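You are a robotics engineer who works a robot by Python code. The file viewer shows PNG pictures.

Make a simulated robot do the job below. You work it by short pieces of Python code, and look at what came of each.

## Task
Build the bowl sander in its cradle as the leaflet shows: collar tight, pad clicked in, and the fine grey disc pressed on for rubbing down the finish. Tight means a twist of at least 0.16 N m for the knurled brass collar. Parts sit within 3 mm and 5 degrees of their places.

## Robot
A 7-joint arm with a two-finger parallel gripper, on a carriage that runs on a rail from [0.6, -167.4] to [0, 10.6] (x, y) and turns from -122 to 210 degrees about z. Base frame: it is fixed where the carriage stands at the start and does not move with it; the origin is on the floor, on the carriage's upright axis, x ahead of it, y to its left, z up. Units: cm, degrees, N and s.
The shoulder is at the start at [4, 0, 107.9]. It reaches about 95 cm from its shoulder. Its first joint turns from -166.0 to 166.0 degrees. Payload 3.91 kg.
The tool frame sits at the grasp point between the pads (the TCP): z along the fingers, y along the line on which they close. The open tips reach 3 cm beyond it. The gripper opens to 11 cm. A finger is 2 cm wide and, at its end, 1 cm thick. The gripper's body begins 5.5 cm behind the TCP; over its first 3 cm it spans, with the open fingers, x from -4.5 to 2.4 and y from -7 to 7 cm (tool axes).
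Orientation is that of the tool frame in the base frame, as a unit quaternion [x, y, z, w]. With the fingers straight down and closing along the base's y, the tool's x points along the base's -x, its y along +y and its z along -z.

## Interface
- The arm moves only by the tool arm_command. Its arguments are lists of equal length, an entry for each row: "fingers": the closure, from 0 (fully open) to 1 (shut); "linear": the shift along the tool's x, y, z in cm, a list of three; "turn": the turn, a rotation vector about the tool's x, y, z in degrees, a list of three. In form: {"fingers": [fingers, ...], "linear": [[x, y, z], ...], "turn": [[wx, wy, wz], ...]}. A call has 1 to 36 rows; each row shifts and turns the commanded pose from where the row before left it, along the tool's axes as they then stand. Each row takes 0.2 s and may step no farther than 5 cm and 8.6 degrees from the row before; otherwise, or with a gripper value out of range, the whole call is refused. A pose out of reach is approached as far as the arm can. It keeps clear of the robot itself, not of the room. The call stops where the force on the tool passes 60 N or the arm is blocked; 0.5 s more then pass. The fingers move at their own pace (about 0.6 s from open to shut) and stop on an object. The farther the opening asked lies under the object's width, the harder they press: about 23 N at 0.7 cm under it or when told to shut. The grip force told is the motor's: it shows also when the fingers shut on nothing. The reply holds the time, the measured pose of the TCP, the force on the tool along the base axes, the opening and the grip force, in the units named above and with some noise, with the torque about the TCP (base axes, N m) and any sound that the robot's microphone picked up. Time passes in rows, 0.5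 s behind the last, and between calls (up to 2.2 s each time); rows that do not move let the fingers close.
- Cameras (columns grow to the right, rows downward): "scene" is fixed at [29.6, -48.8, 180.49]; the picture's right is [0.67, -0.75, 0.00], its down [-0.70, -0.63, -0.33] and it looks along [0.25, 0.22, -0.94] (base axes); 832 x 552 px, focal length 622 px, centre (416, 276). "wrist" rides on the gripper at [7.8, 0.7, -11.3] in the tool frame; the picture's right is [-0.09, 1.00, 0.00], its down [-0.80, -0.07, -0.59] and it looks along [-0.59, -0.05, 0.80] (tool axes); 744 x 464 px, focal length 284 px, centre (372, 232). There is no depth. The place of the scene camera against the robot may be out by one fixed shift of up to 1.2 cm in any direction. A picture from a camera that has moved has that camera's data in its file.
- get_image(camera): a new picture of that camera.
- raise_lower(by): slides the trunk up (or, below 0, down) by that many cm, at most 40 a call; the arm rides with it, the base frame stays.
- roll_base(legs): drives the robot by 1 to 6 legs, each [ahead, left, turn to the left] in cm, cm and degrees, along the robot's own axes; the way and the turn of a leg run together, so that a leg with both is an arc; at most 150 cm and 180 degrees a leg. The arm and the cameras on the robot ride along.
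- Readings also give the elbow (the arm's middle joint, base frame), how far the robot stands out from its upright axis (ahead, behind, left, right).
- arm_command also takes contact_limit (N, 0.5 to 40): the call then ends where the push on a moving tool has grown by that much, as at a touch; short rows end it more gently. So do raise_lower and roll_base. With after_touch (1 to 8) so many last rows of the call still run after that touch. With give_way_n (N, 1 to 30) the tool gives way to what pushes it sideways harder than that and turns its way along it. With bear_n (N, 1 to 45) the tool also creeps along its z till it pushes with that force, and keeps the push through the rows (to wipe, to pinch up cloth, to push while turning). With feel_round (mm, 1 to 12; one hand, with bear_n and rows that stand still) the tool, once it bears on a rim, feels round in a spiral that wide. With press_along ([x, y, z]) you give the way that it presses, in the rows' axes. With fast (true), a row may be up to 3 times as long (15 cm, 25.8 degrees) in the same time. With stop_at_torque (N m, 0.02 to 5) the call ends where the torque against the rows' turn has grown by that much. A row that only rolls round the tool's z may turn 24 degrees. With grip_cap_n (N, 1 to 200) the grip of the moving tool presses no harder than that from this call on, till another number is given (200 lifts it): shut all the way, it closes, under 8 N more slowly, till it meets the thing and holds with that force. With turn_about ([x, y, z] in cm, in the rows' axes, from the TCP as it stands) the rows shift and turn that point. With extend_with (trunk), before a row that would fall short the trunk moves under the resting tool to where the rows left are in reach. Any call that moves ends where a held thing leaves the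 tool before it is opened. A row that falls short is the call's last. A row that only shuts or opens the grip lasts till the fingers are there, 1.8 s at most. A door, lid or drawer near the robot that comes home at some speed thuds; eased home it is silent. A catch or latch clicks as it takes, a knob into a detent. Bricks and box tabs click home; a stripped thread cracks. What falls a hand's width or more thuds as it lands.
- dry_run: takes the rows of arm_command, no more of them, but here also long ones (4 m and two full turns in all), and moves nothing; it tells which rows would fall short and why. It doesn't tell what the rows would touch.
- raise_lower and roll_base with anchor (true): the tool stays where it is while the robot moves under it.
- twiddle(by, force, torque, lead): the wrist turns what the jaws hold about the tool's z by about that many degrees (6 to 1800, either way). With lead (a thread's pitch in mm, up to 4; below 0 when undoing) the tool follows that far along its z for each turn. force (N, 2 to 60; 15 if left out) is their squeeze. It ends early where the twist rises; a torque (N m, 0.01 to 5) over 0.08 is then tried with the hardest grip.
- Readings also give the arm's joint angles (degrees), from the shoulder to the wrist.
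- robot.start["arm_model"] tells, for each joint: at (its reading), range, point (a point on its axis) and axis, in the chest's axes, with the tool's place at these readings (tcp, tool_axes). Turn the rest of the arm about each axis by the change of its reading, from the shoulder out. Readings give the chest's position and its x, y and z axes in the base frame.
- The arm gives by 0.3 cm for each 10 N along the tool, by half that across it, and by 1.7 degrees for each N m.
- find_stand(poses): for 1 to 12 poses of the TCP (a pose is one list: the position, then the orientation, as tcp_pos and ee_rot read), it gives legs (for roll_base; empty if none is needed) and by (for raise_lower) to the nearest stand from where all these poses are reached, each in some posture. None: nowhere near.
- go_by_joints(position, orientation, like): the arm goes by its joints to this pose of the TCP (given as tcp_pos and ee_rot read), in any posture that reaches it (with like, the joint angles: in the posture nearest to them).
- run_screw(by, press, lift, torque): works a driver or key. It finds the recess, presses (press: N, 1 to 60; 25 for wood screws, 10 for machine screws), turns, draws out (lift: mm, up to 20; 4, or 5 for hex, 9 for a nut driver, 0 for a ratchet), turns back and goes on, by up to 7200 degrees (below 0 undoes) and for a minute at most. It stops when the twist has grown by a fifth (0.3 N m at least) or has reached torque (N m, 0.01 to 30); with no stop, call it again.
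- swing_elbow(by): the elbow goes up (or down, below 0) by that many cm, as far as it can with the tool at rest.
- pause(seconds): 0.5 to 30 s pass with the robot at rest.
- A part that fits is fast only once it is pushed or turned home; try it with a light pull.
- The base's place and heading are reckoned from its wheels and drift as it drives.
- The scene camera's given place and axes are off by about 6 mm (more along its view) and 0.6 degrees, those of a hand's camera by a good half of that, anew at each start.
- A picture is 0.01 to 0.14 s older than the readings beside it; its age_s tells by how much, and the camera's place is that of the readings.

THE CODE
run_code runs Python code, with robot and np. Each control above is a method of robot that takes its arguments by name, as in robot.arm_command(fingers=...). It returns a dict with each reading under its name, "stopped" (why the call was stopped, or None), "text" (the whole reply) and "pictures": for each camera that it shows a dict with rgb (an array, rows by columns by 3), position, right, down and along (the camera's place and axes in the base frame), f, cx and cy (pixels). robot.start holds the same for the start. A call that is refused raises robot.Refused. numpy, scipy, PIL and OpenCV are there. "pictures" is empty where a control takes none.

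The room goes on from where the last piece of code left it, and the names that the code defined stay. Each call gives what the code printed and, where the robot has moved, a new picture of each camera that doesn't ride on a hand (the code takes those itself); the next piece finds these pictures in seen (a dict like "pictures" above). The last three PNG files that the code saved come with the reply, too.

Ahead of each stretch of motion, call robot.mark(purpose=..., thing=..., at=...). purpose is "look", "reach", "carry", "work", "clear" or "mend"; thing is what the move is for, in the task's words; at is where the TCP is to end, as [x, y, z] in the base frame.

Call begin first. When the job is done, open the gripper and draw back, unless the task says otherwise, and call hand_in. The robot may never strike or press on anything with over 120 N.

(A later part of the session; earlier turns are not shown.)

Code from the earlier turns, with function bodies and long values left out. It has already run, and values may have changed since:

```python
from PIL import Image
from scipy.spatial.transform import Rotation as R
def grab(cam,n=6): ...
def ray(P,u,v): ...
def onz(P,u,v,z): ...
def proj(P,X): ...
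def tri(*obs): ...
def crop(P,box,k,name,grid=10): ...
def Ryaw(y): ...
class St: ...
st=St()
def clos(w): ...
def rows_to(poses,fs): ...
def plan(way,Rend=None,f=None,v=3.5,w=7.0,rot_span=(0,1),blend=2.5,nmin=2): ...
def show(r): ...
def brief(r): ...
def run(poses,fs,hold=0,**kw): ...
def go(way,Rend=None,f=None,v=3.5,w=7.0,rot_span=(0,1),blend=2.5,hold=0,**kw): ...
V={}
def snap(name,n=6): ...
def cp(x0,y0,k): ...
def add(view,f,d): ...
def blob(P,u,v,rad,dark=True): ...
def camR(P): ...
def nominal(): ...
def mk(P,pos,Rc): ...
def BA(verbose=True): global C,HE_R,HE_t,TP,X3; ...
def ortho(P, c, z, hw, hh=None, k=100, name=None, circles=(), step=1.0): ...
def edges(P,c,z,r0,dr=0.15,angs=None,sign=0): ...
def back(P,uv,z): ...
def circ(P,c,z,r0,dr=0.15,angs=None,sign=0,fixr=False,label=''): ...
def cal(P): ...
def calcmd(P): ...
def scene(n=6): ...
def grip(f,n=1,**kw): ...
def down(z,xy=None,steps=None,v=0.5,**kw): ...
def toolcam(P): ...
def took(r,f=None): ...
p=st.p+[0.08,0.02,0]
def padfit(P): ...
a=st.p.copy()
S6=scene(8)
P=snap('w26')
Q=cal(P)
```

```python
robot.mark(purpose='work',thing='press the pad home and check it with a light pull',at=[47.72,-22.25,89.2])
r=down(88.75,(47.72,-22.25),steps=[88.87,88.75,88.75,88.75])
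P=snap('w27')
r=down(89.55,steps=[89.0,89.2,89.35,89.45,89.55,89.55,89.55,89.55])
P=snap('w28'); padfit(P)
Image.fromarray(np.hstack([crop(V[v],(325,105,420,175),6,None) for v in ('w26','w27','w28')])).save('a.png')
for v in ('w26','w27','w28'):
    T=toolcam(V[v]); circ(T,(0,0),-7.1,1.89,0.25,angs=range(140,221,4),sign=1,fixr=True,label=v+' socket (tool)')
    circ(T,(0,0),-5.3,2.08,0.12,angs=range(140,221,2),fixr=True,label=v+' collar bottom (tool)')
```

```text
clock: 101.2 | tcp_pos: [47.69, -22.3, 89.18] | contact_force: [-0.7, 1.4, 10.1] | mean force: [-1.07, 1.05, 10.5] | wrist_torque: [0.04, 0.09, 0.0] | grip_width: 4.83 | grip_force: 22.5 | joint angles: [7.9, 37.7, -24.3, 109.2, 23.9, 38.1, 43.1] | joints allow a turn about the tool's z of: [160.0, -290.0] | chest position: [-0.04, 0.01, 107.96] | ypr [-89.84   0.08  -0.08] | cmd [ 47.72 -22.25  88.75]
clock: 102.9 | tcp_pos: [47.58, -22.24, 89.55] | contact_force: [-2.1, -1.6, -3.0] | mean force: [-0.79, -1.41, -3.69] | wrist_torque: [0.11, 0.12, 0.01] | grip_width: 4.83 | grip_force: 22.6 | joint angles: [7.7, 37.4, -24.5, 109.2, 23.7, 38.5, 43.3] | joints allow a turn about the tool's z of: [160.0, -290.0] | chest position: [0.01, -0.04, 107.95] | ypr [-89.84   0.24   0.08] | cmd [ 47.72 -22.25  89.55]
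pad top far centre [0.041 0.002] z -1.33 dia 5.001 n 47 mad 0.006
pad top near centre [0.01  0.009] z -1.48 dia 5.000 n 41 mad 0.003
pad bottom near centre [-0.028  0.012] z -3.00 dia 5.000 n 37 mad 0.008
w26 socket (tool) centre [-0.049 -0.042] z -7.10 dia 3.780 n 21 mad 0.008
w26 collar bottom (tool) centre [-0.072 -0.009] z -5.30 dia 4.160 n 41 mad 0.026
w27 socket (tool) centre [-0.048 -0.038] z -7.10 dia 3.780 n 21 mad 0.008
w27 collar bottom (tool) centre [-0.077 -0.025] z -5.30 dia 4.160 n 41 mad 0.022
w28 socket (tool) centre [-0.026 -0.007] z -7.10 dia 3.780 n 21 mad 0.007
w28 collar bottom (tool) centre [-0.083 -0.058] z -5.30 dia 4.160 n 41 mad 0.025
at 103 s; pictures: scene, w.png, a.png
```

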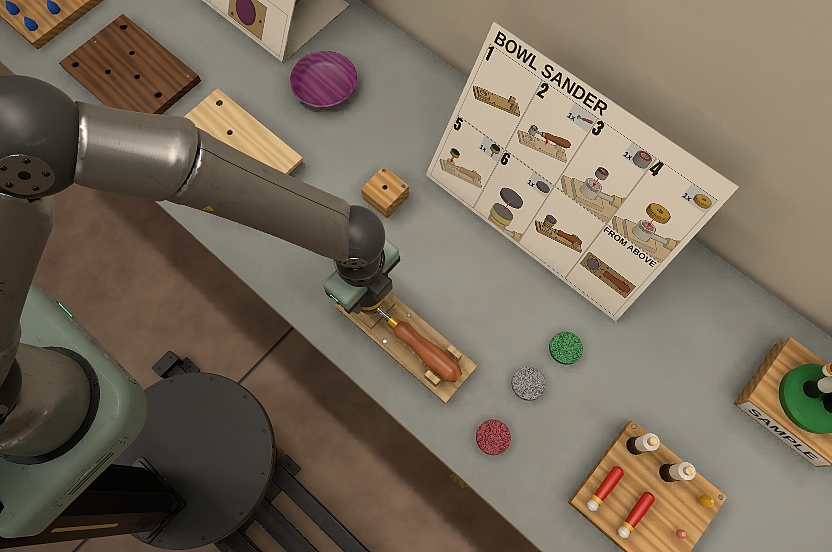

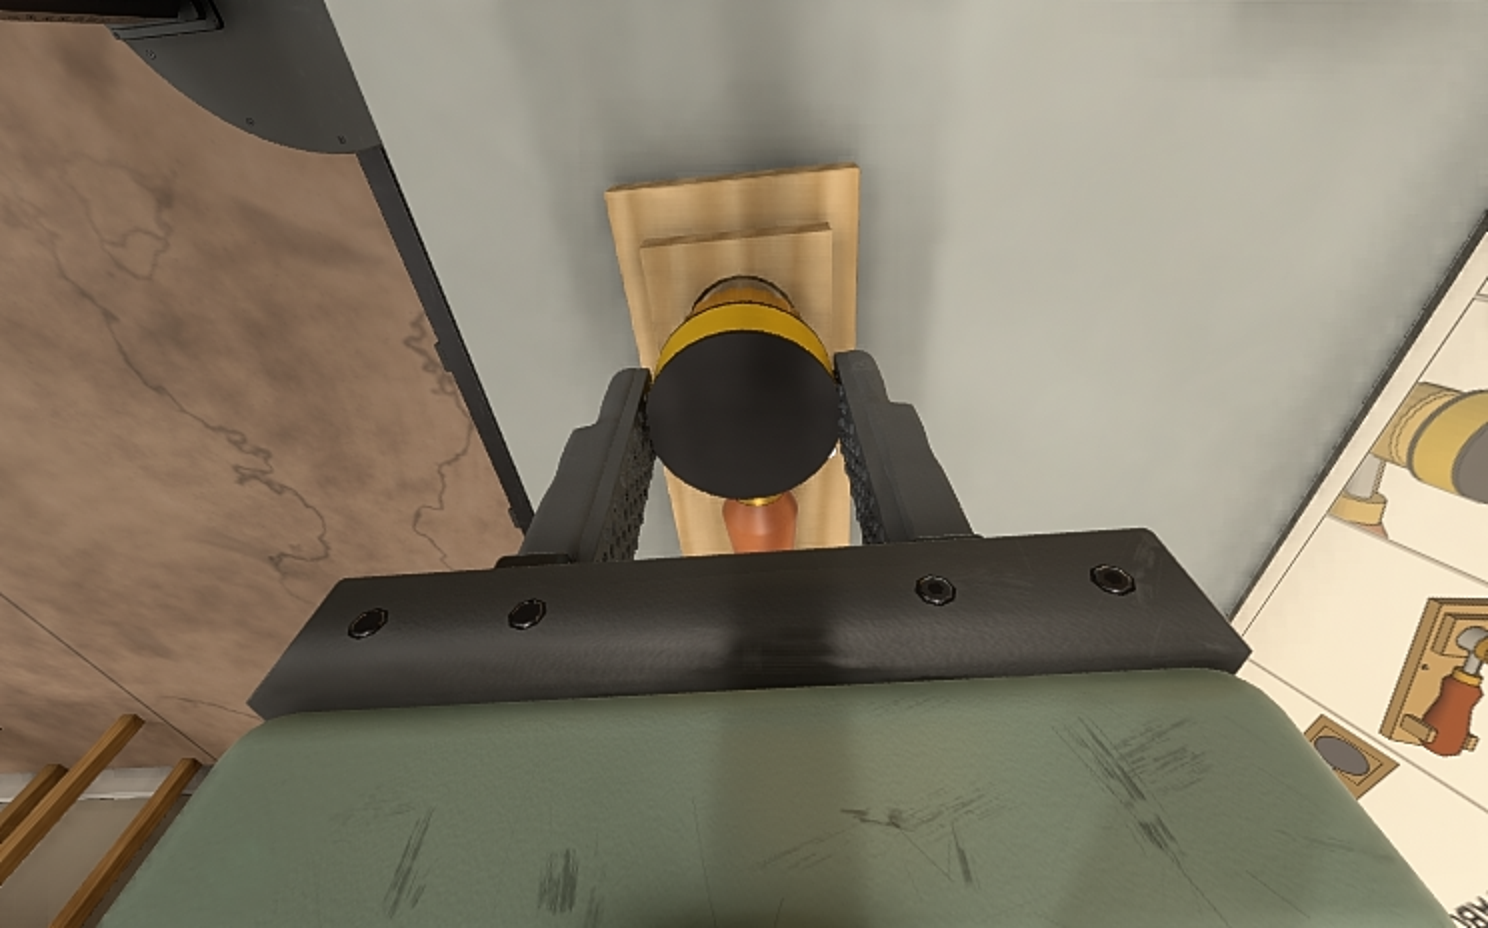

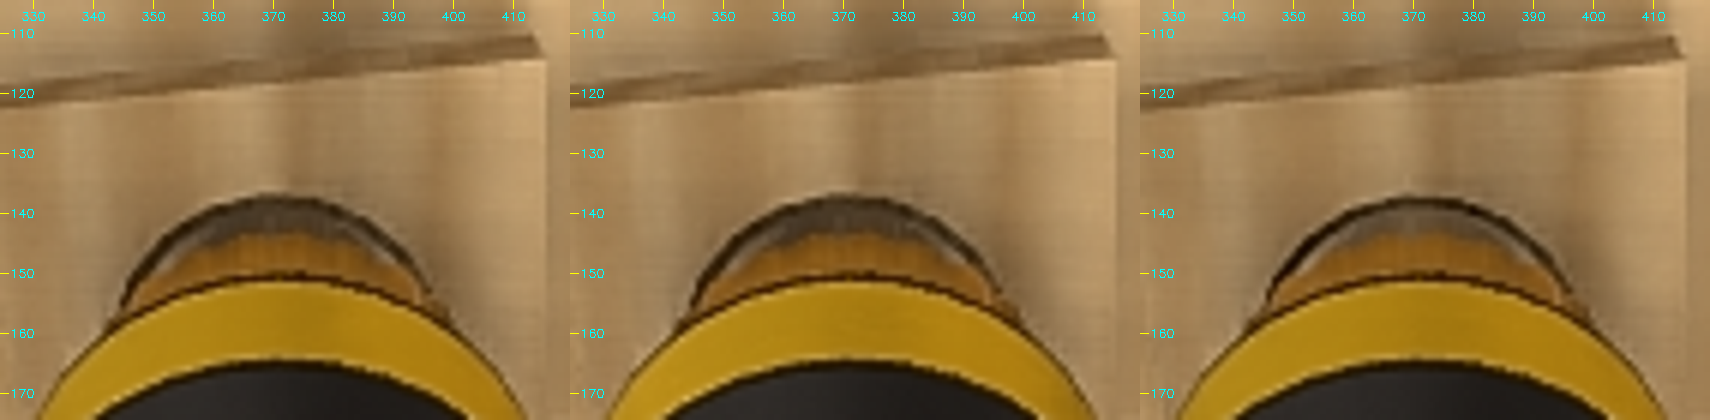

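```python
r=down(89.08,(47.68,-22.27),steps=[89.35,89.2,89.08,89.08])
robot.mark(purpose='clear',thing='pad',at=[47.68,-22.27,93])
r=grip(clos(7.0),1)
P=snap('w29'); padfit(P)
S7=scene(6)
for n,uv in (('grey',(528.3,382.3)),('green',(565.8,347)),('red',(493.2,436.3))): print(n,onz(S7,*uv,80.7))
robot.mark(purpose='reach',thing='fine grey disc',at=[55.05,-50.2,83.15])
a=st.p.copy()
poses,fs=plan([[a[0],a[1],93.3],[55.08,-50.25,91.5],[55.08,-50.25,85.6]],Ryaw(-90),v=3.0,blend=1.6)
d=robot.dry_run(**rows_to(poses+[(np.array([55.08,-50.25,83.0]),st.R)],fs+fs[-1:])); print(d['text'])
if 'every row is in reach' in d['text']:
    r=run(poses,fs,hold=1)
    P=snap('w30'); Q=cal(P); print(Q['tp'])
    ortho(Q,(55.05,-50.2),80.7,4,4,130,'a.png',circles=[(55.05,-50.2,2.7)])
```

```text
clock: 103.8 | tcp_pos: [47.67, -22.35, 89.3] | contact_force: [-0.6, 0.1, 2.6] | wrist_torque: [0.01, 0.02, 0.01] | grip_width: 4.83 | grip_force: 22.1 | joint angles: [7.8, 37.6, -24.3, 109.3, 23.9, 38.1, 43.1] | joints allow a turn about the tool's z of: [160.0, -290.0] | chest position: [-0.0, -0.01, 107.96] | ypr [-89.84   0.08  -0.08] | cmd [ 47.68 -22.27  89.08]
clock: 104.4 | tcp_pos: [47.63, -22.22, 89.19] | contact_force: [-0.9, 0.5, 0.3] | mean force: [0.3, 0.22, 0.92] | wrist_torque: [-0.02, -0.03, 0.0] | grip_width: 7.04 | grip_force: 0.0 | joint angles: [7.9, 37.7, -24.3, 109.4, 23.9, 38.0, 43.1] | joints allow a turn about the tool's z of: [160.0, -290.0] | chest position: [-0.0, -0.02, 107.95] | ypr [-89.84   0.08  -0.08] | cmd [ 47.68 -22.27  89.08]
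pad top far centre [0.123 0.009] z -1.33 dia 5.035 n 47 mad 0.006
pad top near centre [0.056 0.011] z -1.48 dia 5.000 n 44 mad 0.007
pad bottom near centre [0.017 0.024] z -3.00 dia 5.000 n 36 mad 0.007
grey [ 55.056 -50.184  80.7  ]
green [ 63.704 -51.204  80.7  ]
red [ 44.743 -51.304  80.7  ]
every row is in reach
clock: 108.1 | tcp_pos: [55.1, -50.11, 85.71] | contact_force: [-0.5, 0.3, -0.5] | wrist_torque: [0.02, 0.02, -0.02] | grip_width: 7.04 | grip_force: 0.1 | joint angles: [36.3, 71.9, -23.0, 43.3, 23.6, 68.0, 36.7] | joints allow a turn about the tool's z of: [140.0, -230.0] | chest position: [0.01, -0.02, 107.95] | ypr [-89.84   0.08  -0.08] | cmd [ 55.08 -50.25  85.6 ]
[ 55.174 -50.101  85.761]
at 108 s; pictures: scene, w.png, a.png
```

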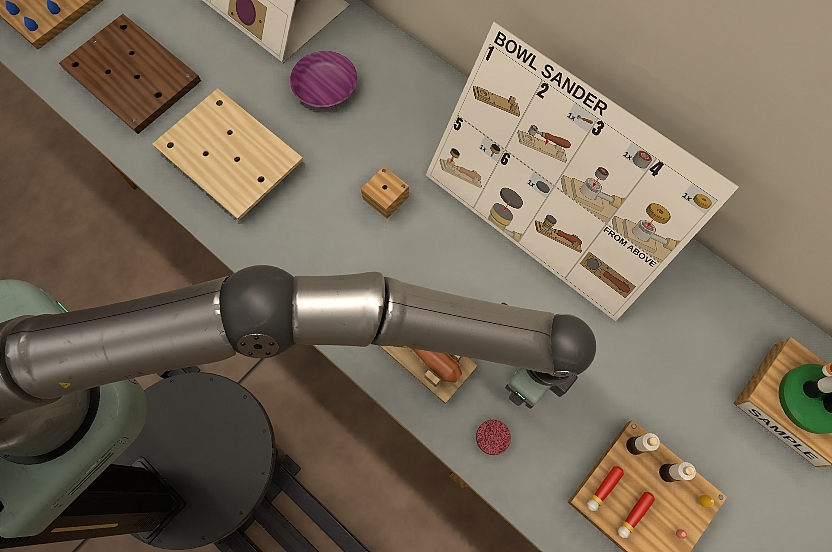

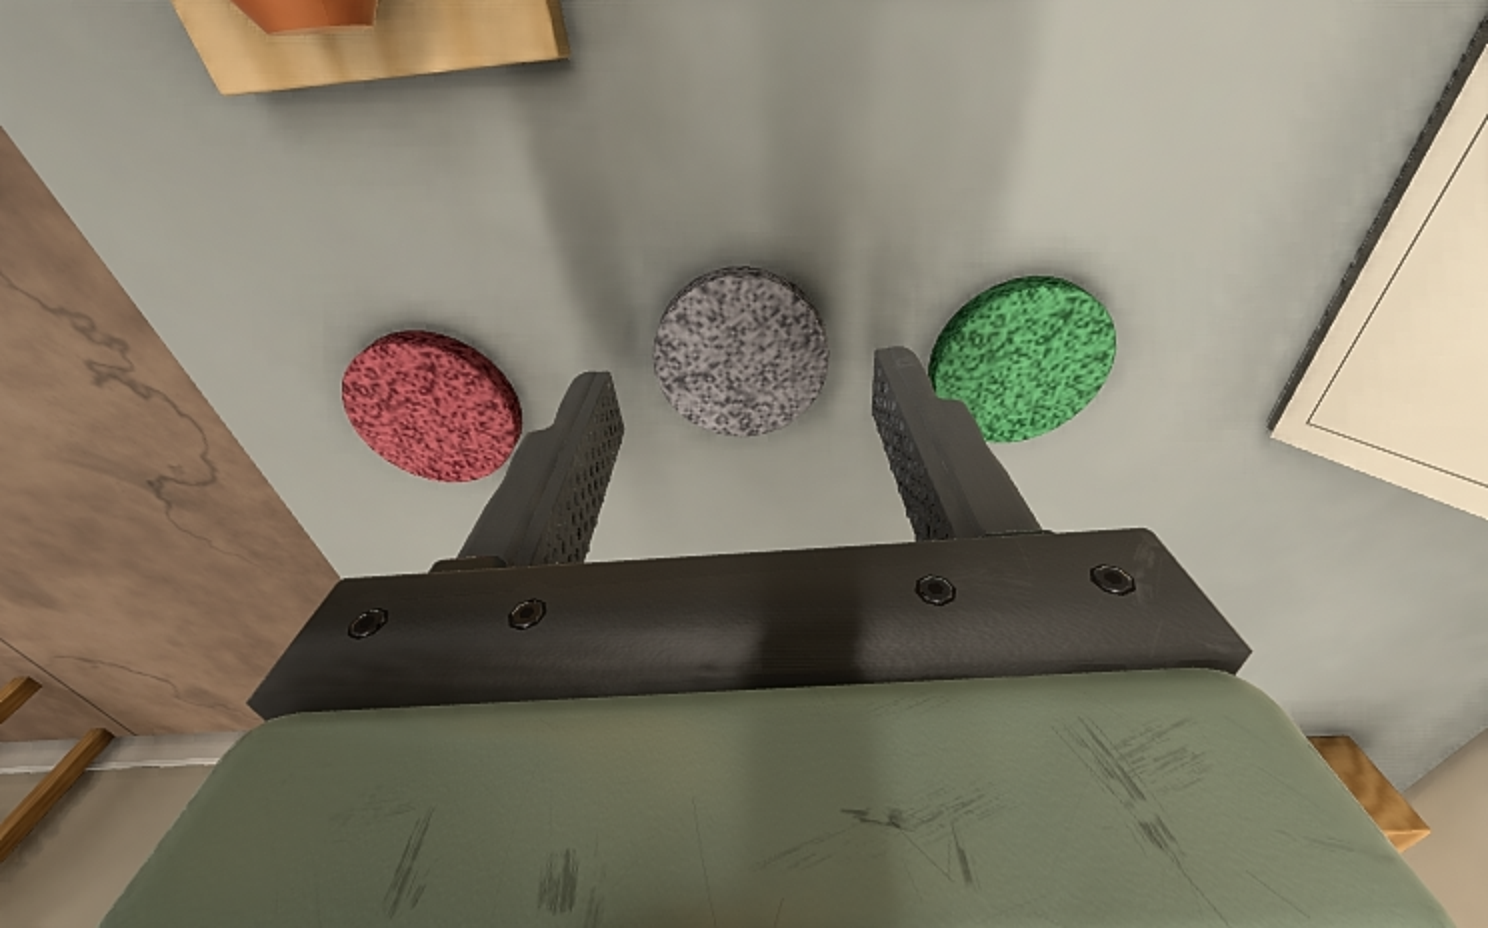

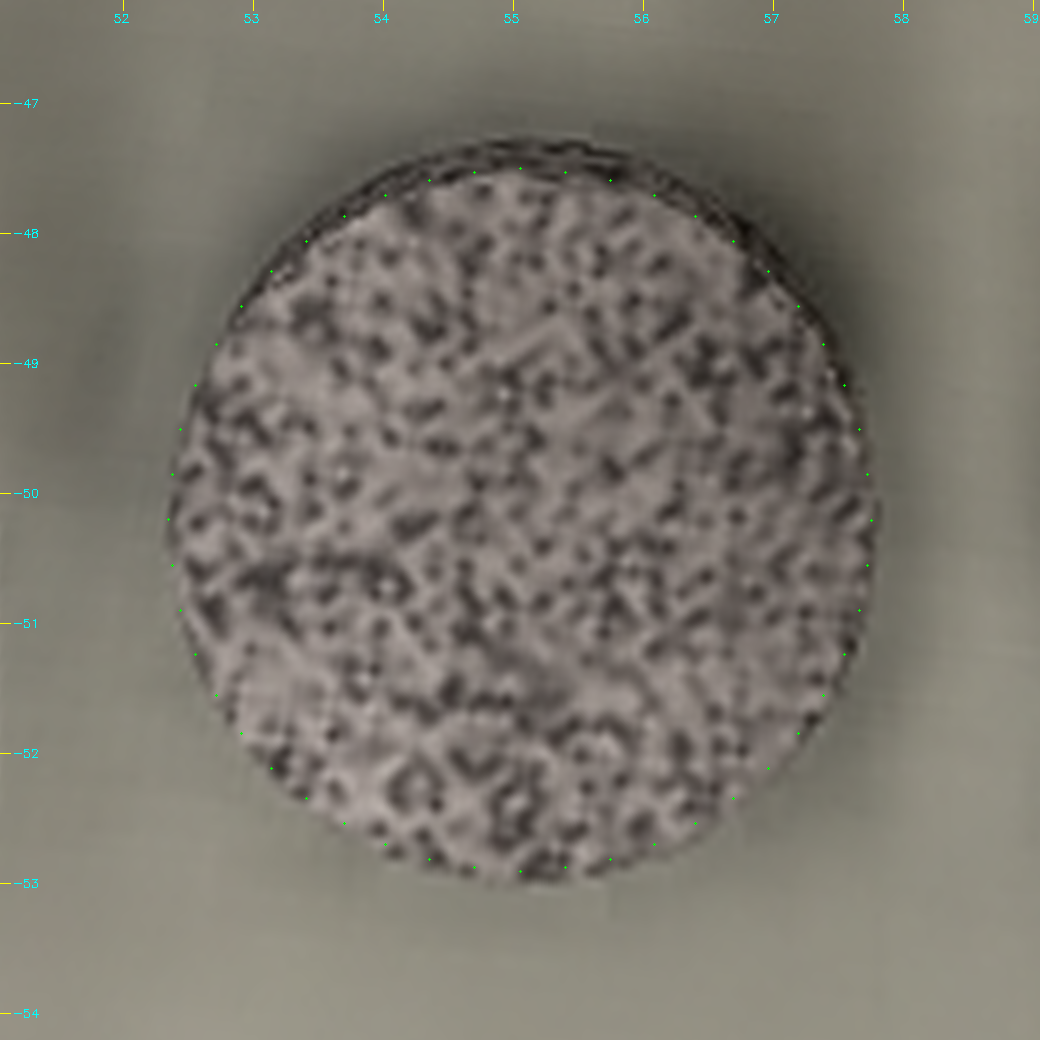

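```python
r=down(83.02,(55.01,-50.32),steps=[85.2,84.7,84.2,83.75,83.4,83.15,83.02,83.02],contact_limit=4)
if r['stopped']: st.p=np.array([55.01,-50.32,r['tcp_pos'][2]]); st.R=Ryaw(-90)
P=snap('w31'); Q=cal(P); print(Q['tp'])
zd=80.8-Q['tp'][2]
ortho(toolcam(P),(0,0),zd,4,4,130,'a.png',circles=[(0,0,2.7)])
```

```text
clock: 109.9 | tcp_pos: [55.05, -50.37, 83.08] | contact_force: [-0.1, 0.0, 0.0] | wrist_torque: [0.02, 0.02, -0.03] | grip_width: 7.04 | grip_force: 0.1 | joint angles: [36.8, 74.6, -22.6, 41.7, 23.8, 66.7, 36.9] | joints allow a turn about the tool's z of: [140.0, -220.0] | chest position: [-0.0, -0.02, 107.95] | ypr [-89.84   0.08  -0.08] | cmd [ 55.01 -50.32  83.02]
[ 55.153 -50.357  83.112]
at 110 s; pictures: scene, w.png, a.png
```

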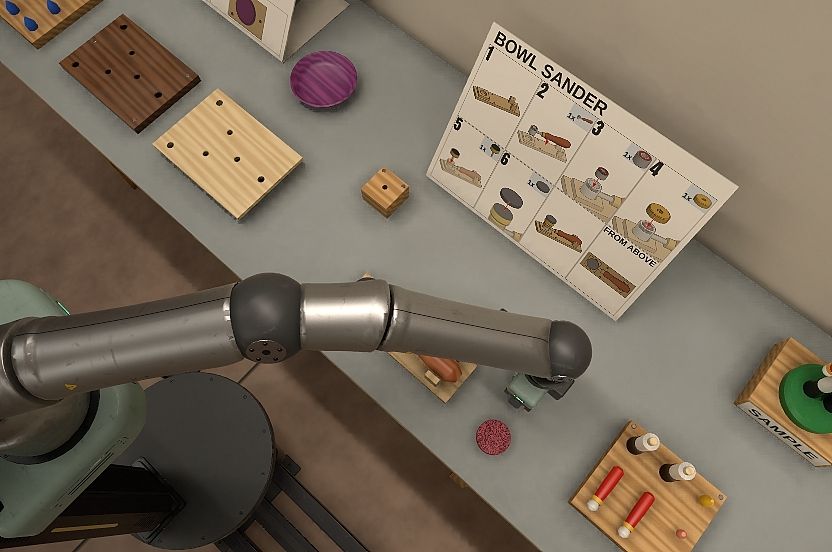

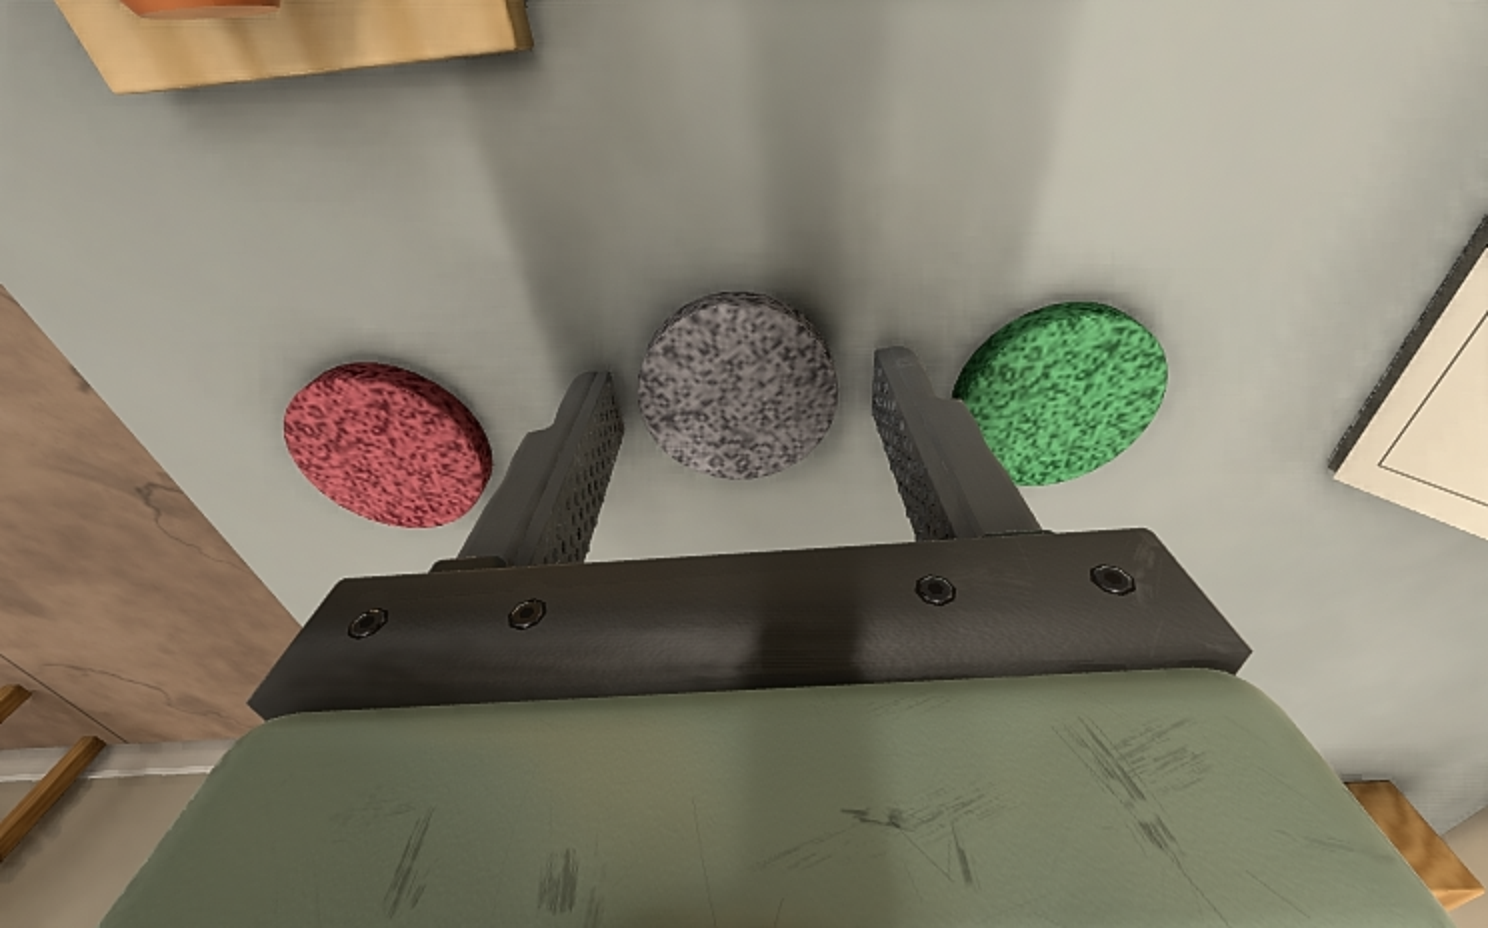

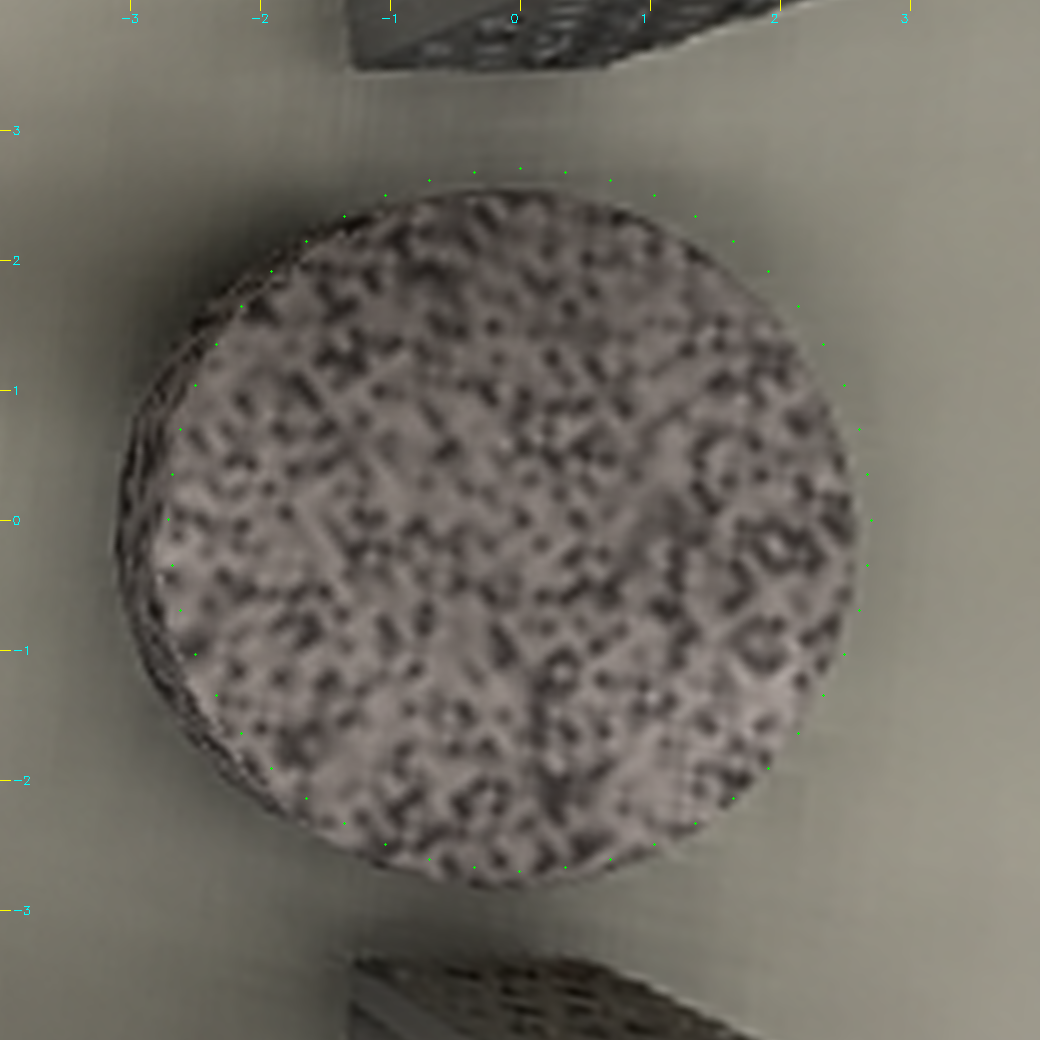

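```python
p=st.p+[-0.11,0.10,0]
r=run([(p,st.R)]*5,[clos(6.4),clos(5.9),clos(5.4),1.0,1.0])
P=snap('w32'); A1=ortho(toolcam(P),(0,0),zd,4,4,90,None,circles=[(0,0,2.7)])
if 4.9<r['grip_width']<5.6:
    robot.mark(purpose='carry',thing='fine grey disc onto the pad',at=[47.65,-22.27,91.05])
    a=st.p.copy()
    r=go([[a[0],a[1],91.0],[49.0,-27.5,94.0],[47.68,-22.29,94.0],[47.68,-22.29,92.6]],v=3.0,blend=1.8,hold=2)
    P=snap('w33'); Q=cal(P); print(Q['tp'])
    Image.fromarray(np.hstack([A1,ortho(toolcam(P),(0,0),zd,4,4,90,None,circles=[(0,0,2.7)])])).save('a.png')
    crop(P,(300,110,440,250),8,'b.png')
    circ(Q,(47.65,-22.27),87.78,2.5,0.15,sign=1,angs=range(50,131,3),fixr=True,label='pad top near')
    circ(Q,(47.65,-22.27),86.2,2.5,0.15,sign=-1,angs=range(50,131,3),fixr=True,label='pad bottom near')
```

```text
clock: 111.5 | tcp_pos: [54.94, -50.26, 83.06] | contact_force: [0.0, -1.2, 0.2] | mean force: [-0.02, 0.06, 0.14] | wrist_torque: [0.03, -0.01, 0.03] | grip_width: 5.19 | grip_force: 23.0 | joint angles: [36.8, 74.2, -22.6, 42.7, 23.8, 66.2, 36.6] | joints allow a turn about the tool's z of: [140.0, -220.0] | chest position: [0.01, -0.02, 107.95] | ypr [-89.84   0.08  -0.08] | cmd [ 54.9  -50.22  83.02]
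clock: 115.5 | tcp_pos: [47.52, -22.32, 92.78] | contact_force: [-0.3, 0.5, 0.4] | mean force: [-0.04, -0.21, 0.04] | wrist_torque: [0.02, -0.03, 0.02] | grip_width: 5.19 | grip_force: 22.9 | joint angles: [6.2, 33.8, -26.4, 108.9, 21.5, 42.2, 44.9] | joints allow a turn about the tool's z of: [160.0, -280.0] | chest position: [0.15, 0.02, 107.83] | ypr [-89.84   0.08  -0.08] | cmd [ 47.68 -22.29  92.6 ]
[ 47.596 -22.283  92.768]
pad top near centre [ 47.679 -22.276] z 87.78 dia 5.000 n 27 mad 0.004
pad bottom near centre [ 47.68  -22.263] z 86.20 dia 5.000 n 27 mad 0.010
at 116 s; pictures: scene, w.png, a.png, b.png
```

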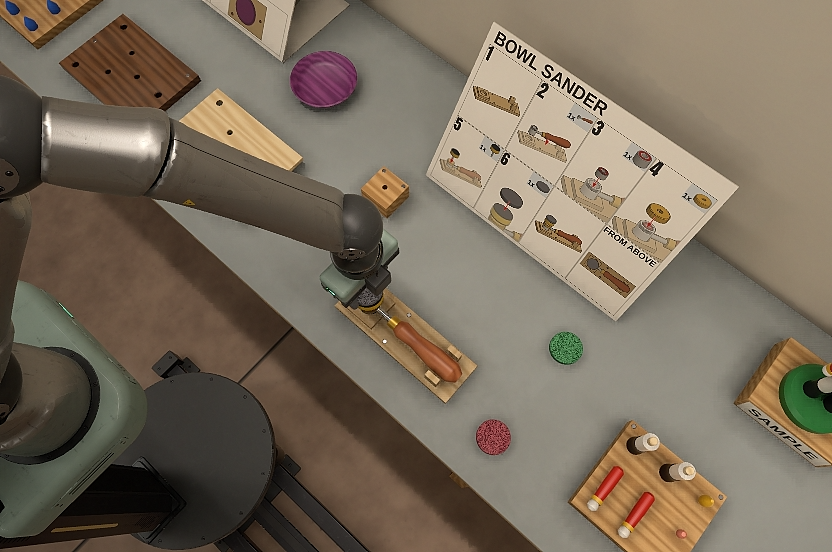

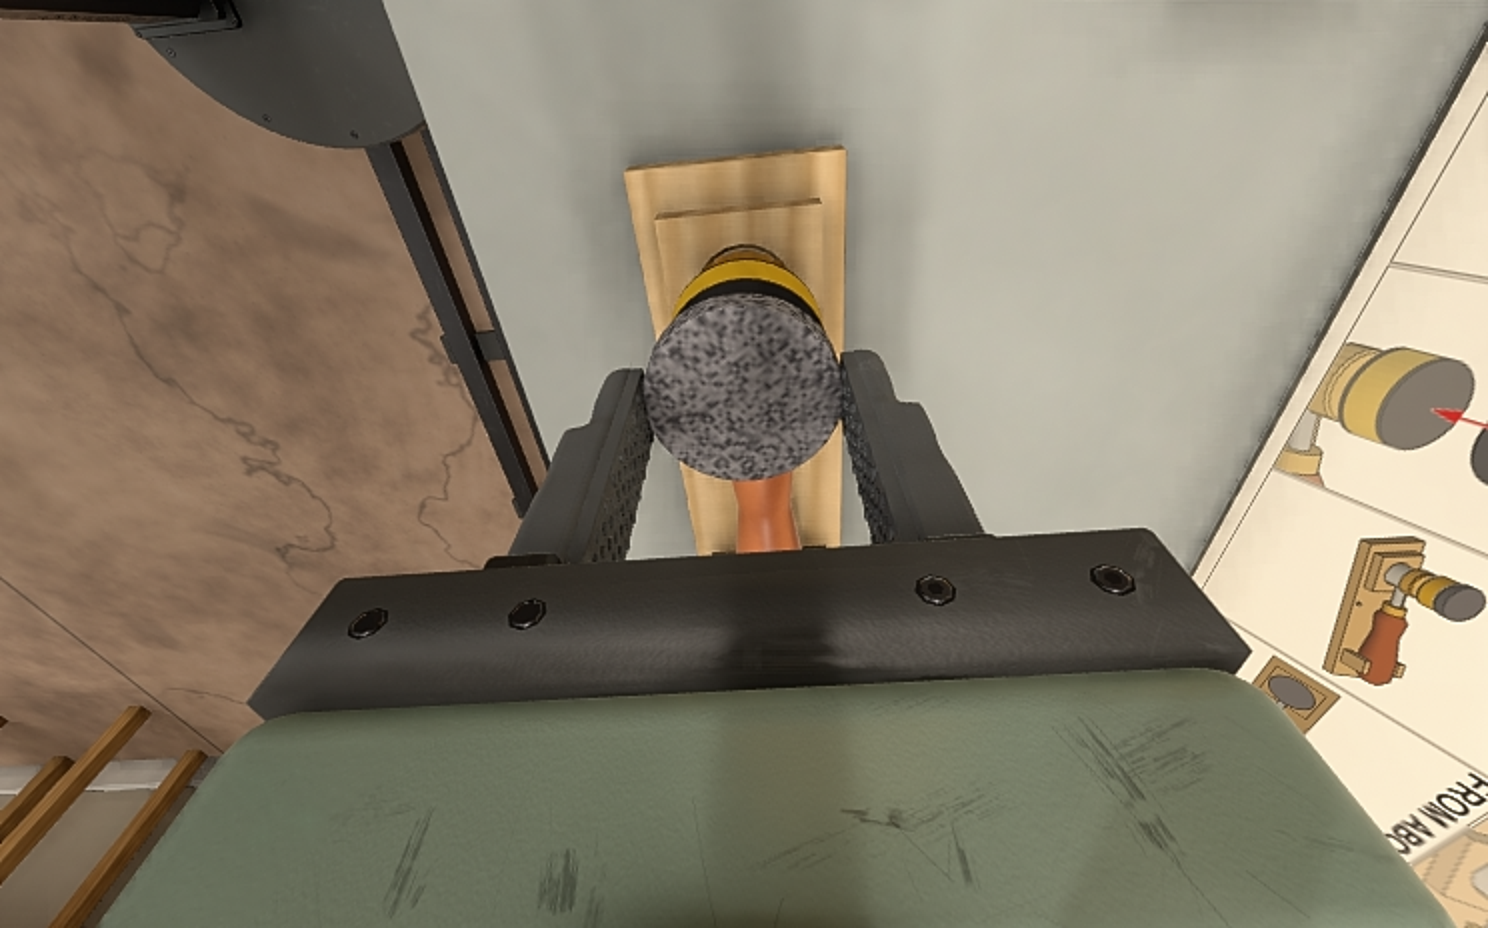

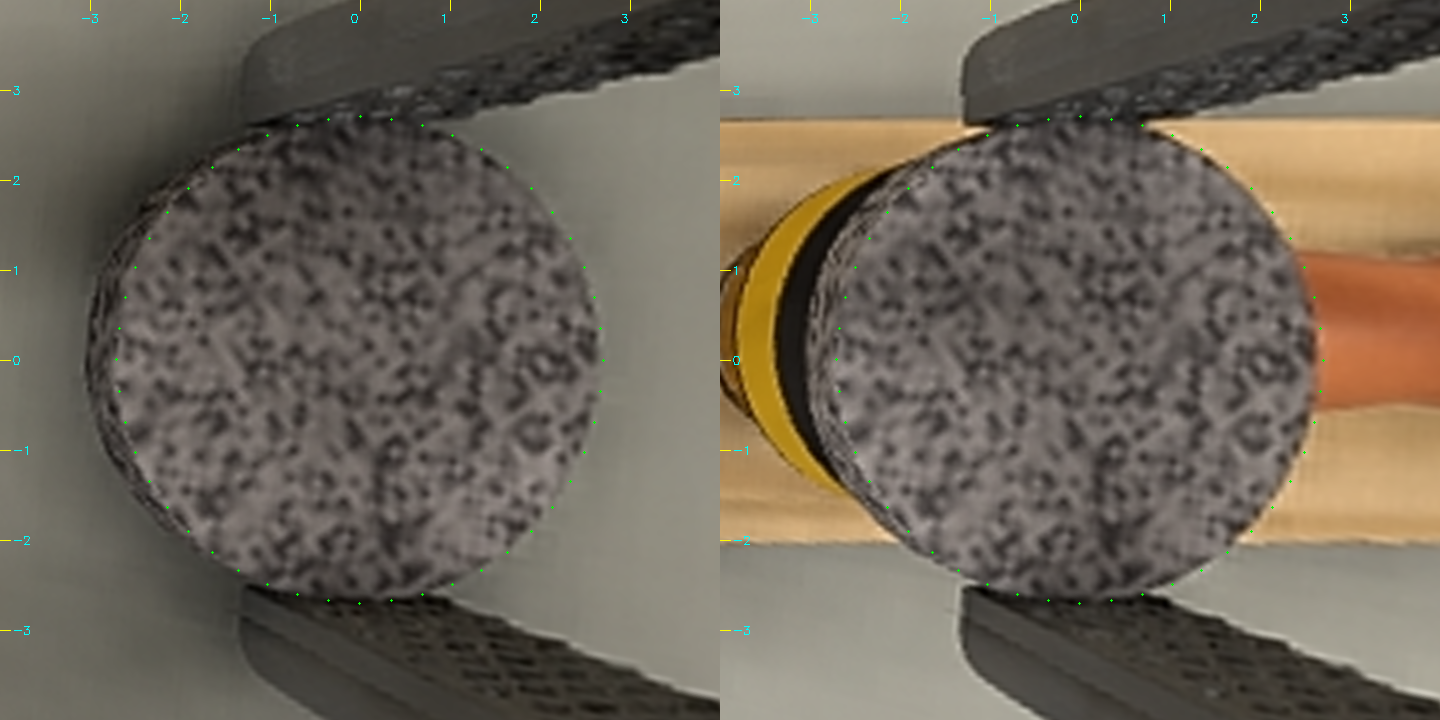

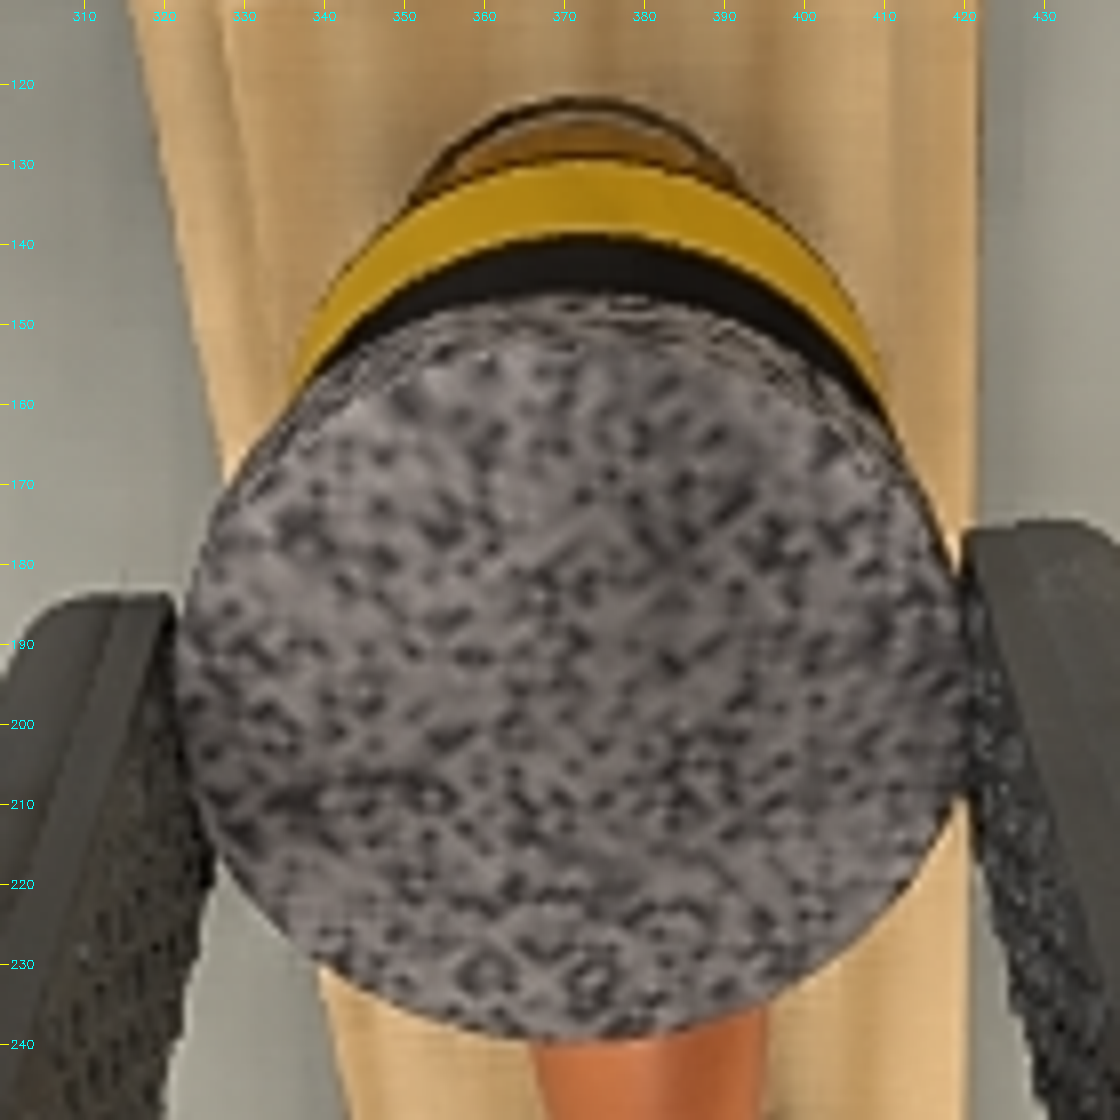

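```python
r=down(90.5,(47.73,-22.31),steps=[92.2,91.8,91.5,91.25,91.05,90.9,90.75,90.6,90.5],contact_limit=5)
zt=r['tcp_pos'][2]
if r['stopped']: st.p=np.array([47.73,-22.31,zt]); st.R=Ryaw(-90)
P=snap('w34')
robot.mark(purpose='work',thing='press the fine grey disc on',at=[47.68,-22.28,zt])
r=down(zt-0.55,steps=[zt-0.2,zt-0.4,zt-0.55,zt-0.55,zt-0.55,zt-0.55,zt-0.55])
P=snap('w35')
Image.fromarray(np.hstack([crop(V[v],(305,115,440,250),6,None) for v in ('w34','w35')])).save('a.png')
for v in ('w34','w35'):
    T=toolcam(V[v]); circ(T,(0,0),86.2-zt,2.5,0.15,sign=-1,angs=range(140,221,3),fixr=True,label=v+' pad bottom near (tool)')
    circ(T,(0,0),zd,2.68,0.12,sign=1,angs=range(-70,71,3),label=v+' disc far (tool)')
```

```text
clock: 117.4 | tcp_pos: [47.71, -22.37, 91.13] | contact_force: [0.2, -0.4, -0.3] | wrist_torque: [-0.03, -0.01, 0.01] | grip_width: 5.19 | grip_force: 22.4 | joint angles: [7.1, 35.6, -25.5, 108.7, 22.5, 40.6, 44.2] | joints allow a turn about the tool's z of: [160.0, -280.0] | chest position: [0.15, 0.02, 107.82] | stopped in row 7: the force on the tool changed by as much as was asked; the commanded pose now lies on the row's line, as far along as the tool got | ypr [-89.84   0.08  -0.08] | cmd [ 47.71 -22.37  91.13]
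clock: 118.8 | tcp_pos: [47.72, -22.43, 91.18] | contact_force: [2.2, 1.6, 14.9] | mean force: [2.04, 0.7, 14.29] | wrist_torque: [0.03, -0.01, 0.01] | grip_width: 5.19 | grip_force: 22.9 | joint angles: [7.3, 35.5, -25.3, 108.9, 22.8, 40.3, 43.9] | joints allow a turn about the tool's z of: [160.0, -280.0] | chest position: [0.11, 0.05, 107.83] | ypr [-90.    -0.24  -0.08] | cmd [ 47.73 -22.31  90.58]
w34 pad bottom near (tool) centre [-0.025  0.15 ] z -4.93 dia 5.000 n 18 mad 0.057
w34 disc far (tool) centre [-0.038  0.004] z -2.31 dia 5.367 n 45 mad 0.007
w35 pad bottom near (tool) centre [-0.028  0.142] z -4.93 dia 5.000 n 18 mad 0.054
w35 disc far (tool) centre [-0.044  0.004] z -2.31 dia 5.372 n 44 mad 0.006
at 119 s; pictures: scene, w.png, a.png
```

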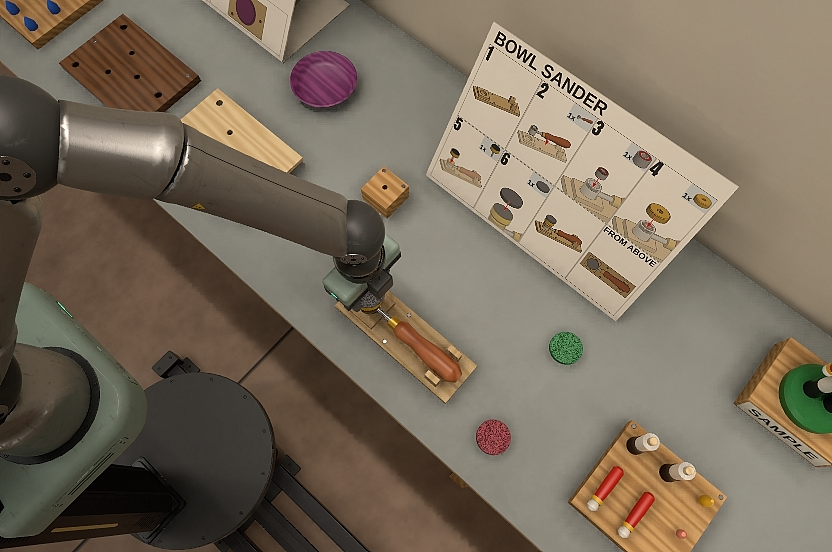

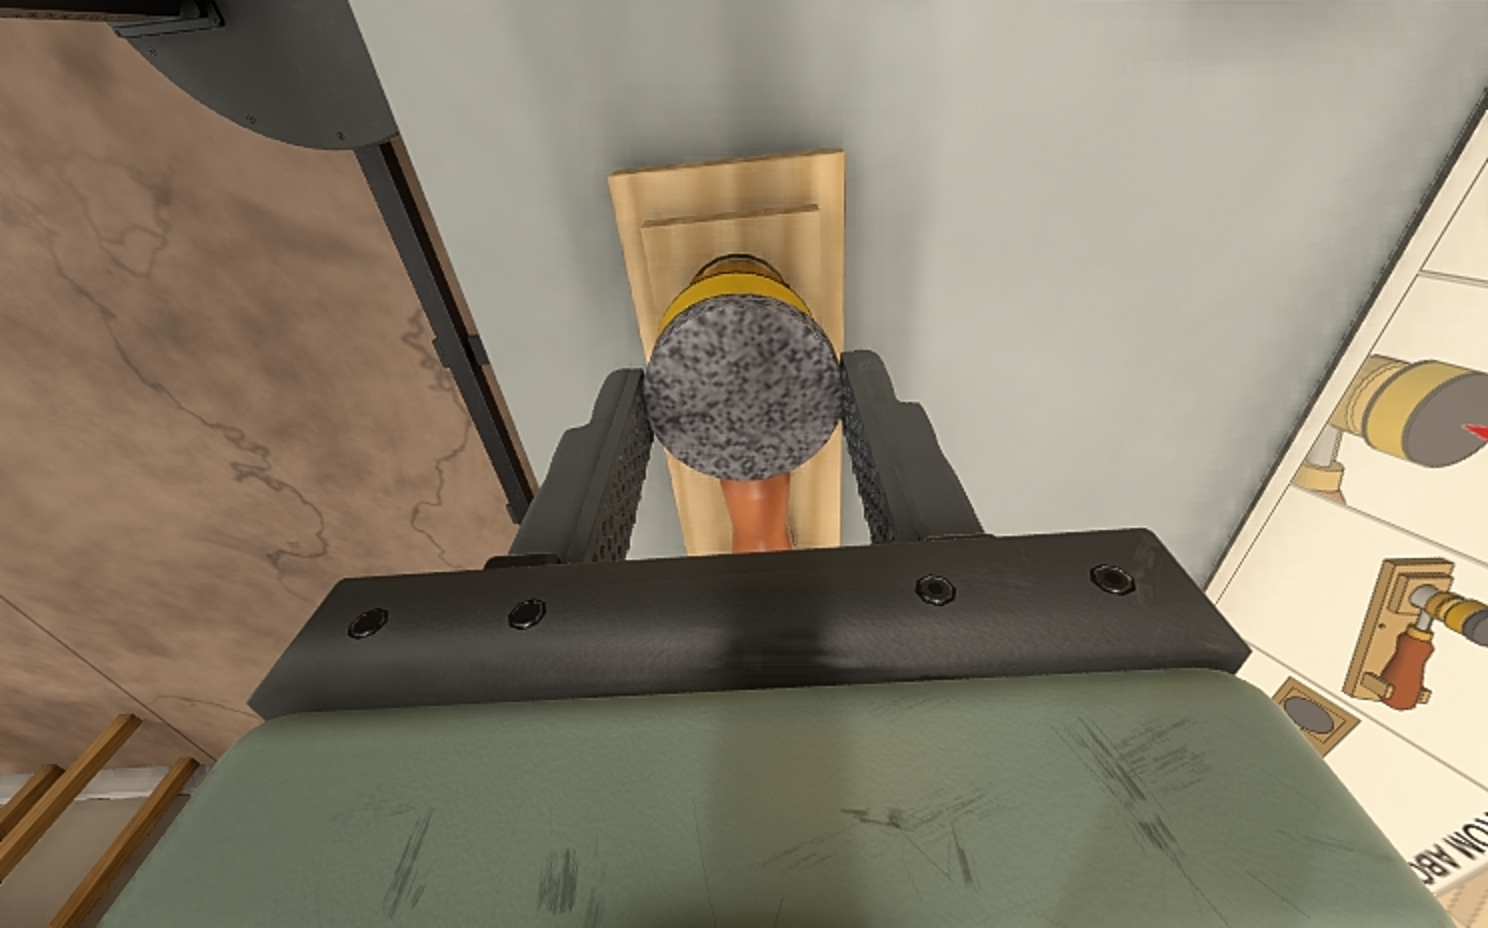

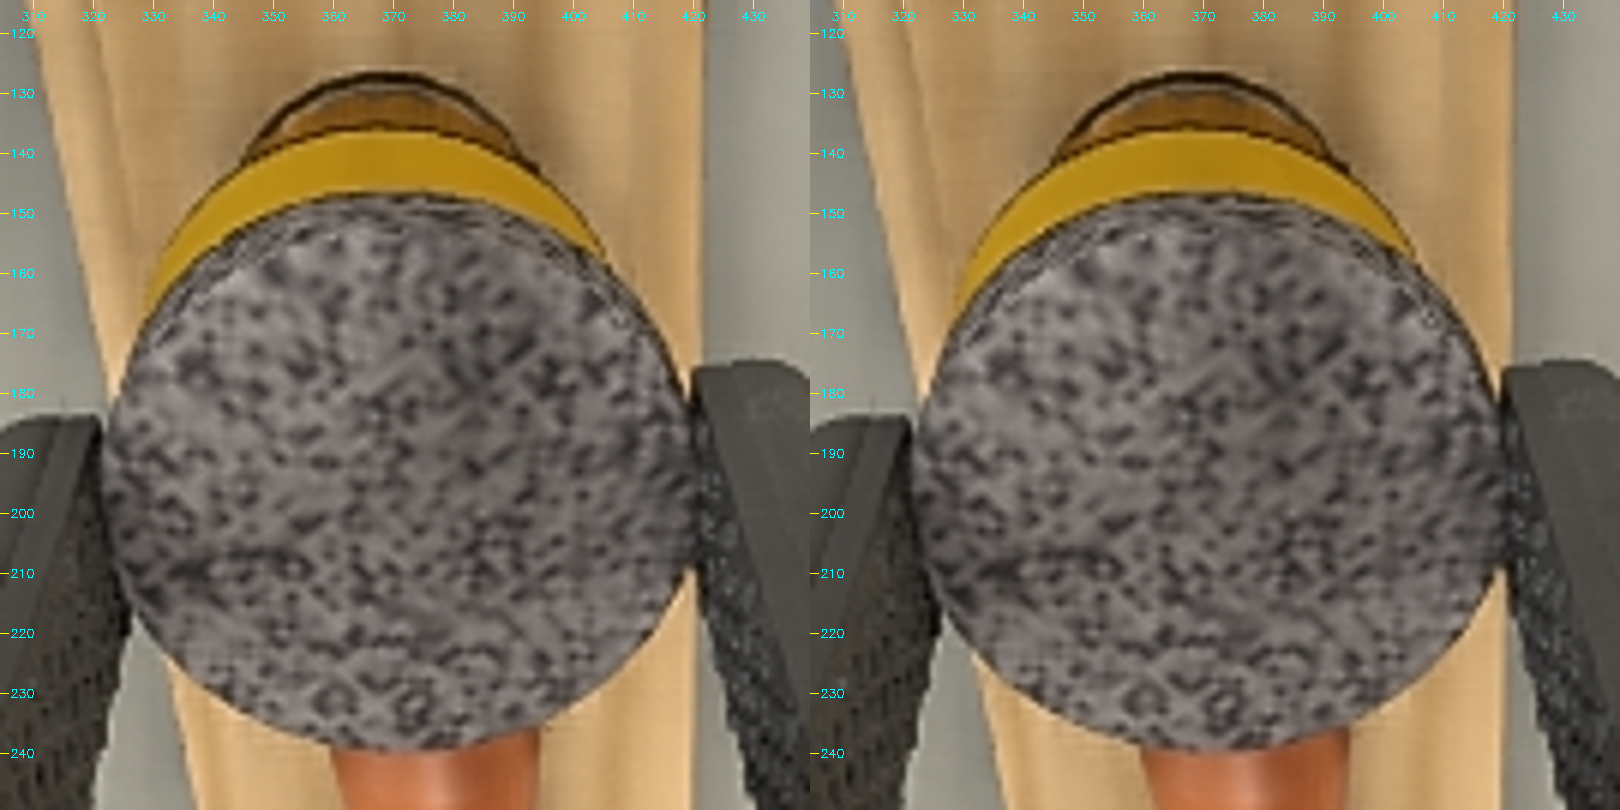

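```python
def yel(P):
    Q=dict(P); a=P['rgb'].astype(float); y=np.clip(((a[...,0]+a[...,1])/2-a[...,2])/(a.sum(2)/3+20)*150,0,255); Q['rgb']=np.repeat(y[...,None],3,2); return Q
for v,zz in (('w26',-3.0),('w33',86.2-92.77),('w34',-4.93),('w35',-4.93)):
    T=toolcam(V[v])
    for c0 in ((-0.1,-0.15),):
        if v in('w26','w33'): c0=(0,0.04)
        circ(T,c0,zz,2.5,0.12,sign=-1,angs=range(122,239,2),fixr=True,label=v+' pad bottom (tool)')
        circ(yel(T),c0,zz,2.5,0.15,sign=-1,angs=range(122,239,2),fixr=True,label=v+' yellow edge (tool)')
T=toolcam(V['w35'])
circ(yel(T),(-0.04,0),-3.15,2.68,0.15,sign=1,angs=range(135,226,2),fixr=True,label='disc bottom near (tool)')
Image.fromarray(np.hstack([ortho(T,(0,0),-4.93,4,4,90,None,circles=[(0,0,2.5)]),ortho(T,(0,0),-3.15,4,4,90,None,circles=[(0,0,2.68)])])).save('a.png')
```

```text
w26 pad bottom (tool) centre [-0.027  0.016] z -3.00 dia 5.000 n 59 mad 0.009
w26 yellow edge (tool) centre [-0.108  0.016] z -3.00 dia 5.000 n 59 mad 0.008
w33 pad bottom (tool) centre [-0.034  0.105] z -6.57 dia 5.000 n 54 mad 0.012
w33 yellow edge (tool) centre [-0.009 -0.001] z -6.57 dia 5.000 n 57 mad 0.040
w34 pad bottom (tool) centre [-0.191 -0.136] z -4.93 dia 5.000 n 56 mad 0.010
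w34 yellow edge (tool) centre [-0.162 -0.227] z -4.93 dia 5.000 n 59 mad 0.041
w35 pad bottom (tool) centre [-0.191 -0.136] z -4.93 dia 5.000 n 58 mad 0.010
w35 yellow edge (tool) centre [-0.164 -0.227] z -4.93 dia 5.000 n 58 mad 0.040
disc bottom near (tool) centre [-0.046 -0.019] z -3.15 dia 5.360 n 46 mad 0.013
at 119 s; pictures: a.png
```

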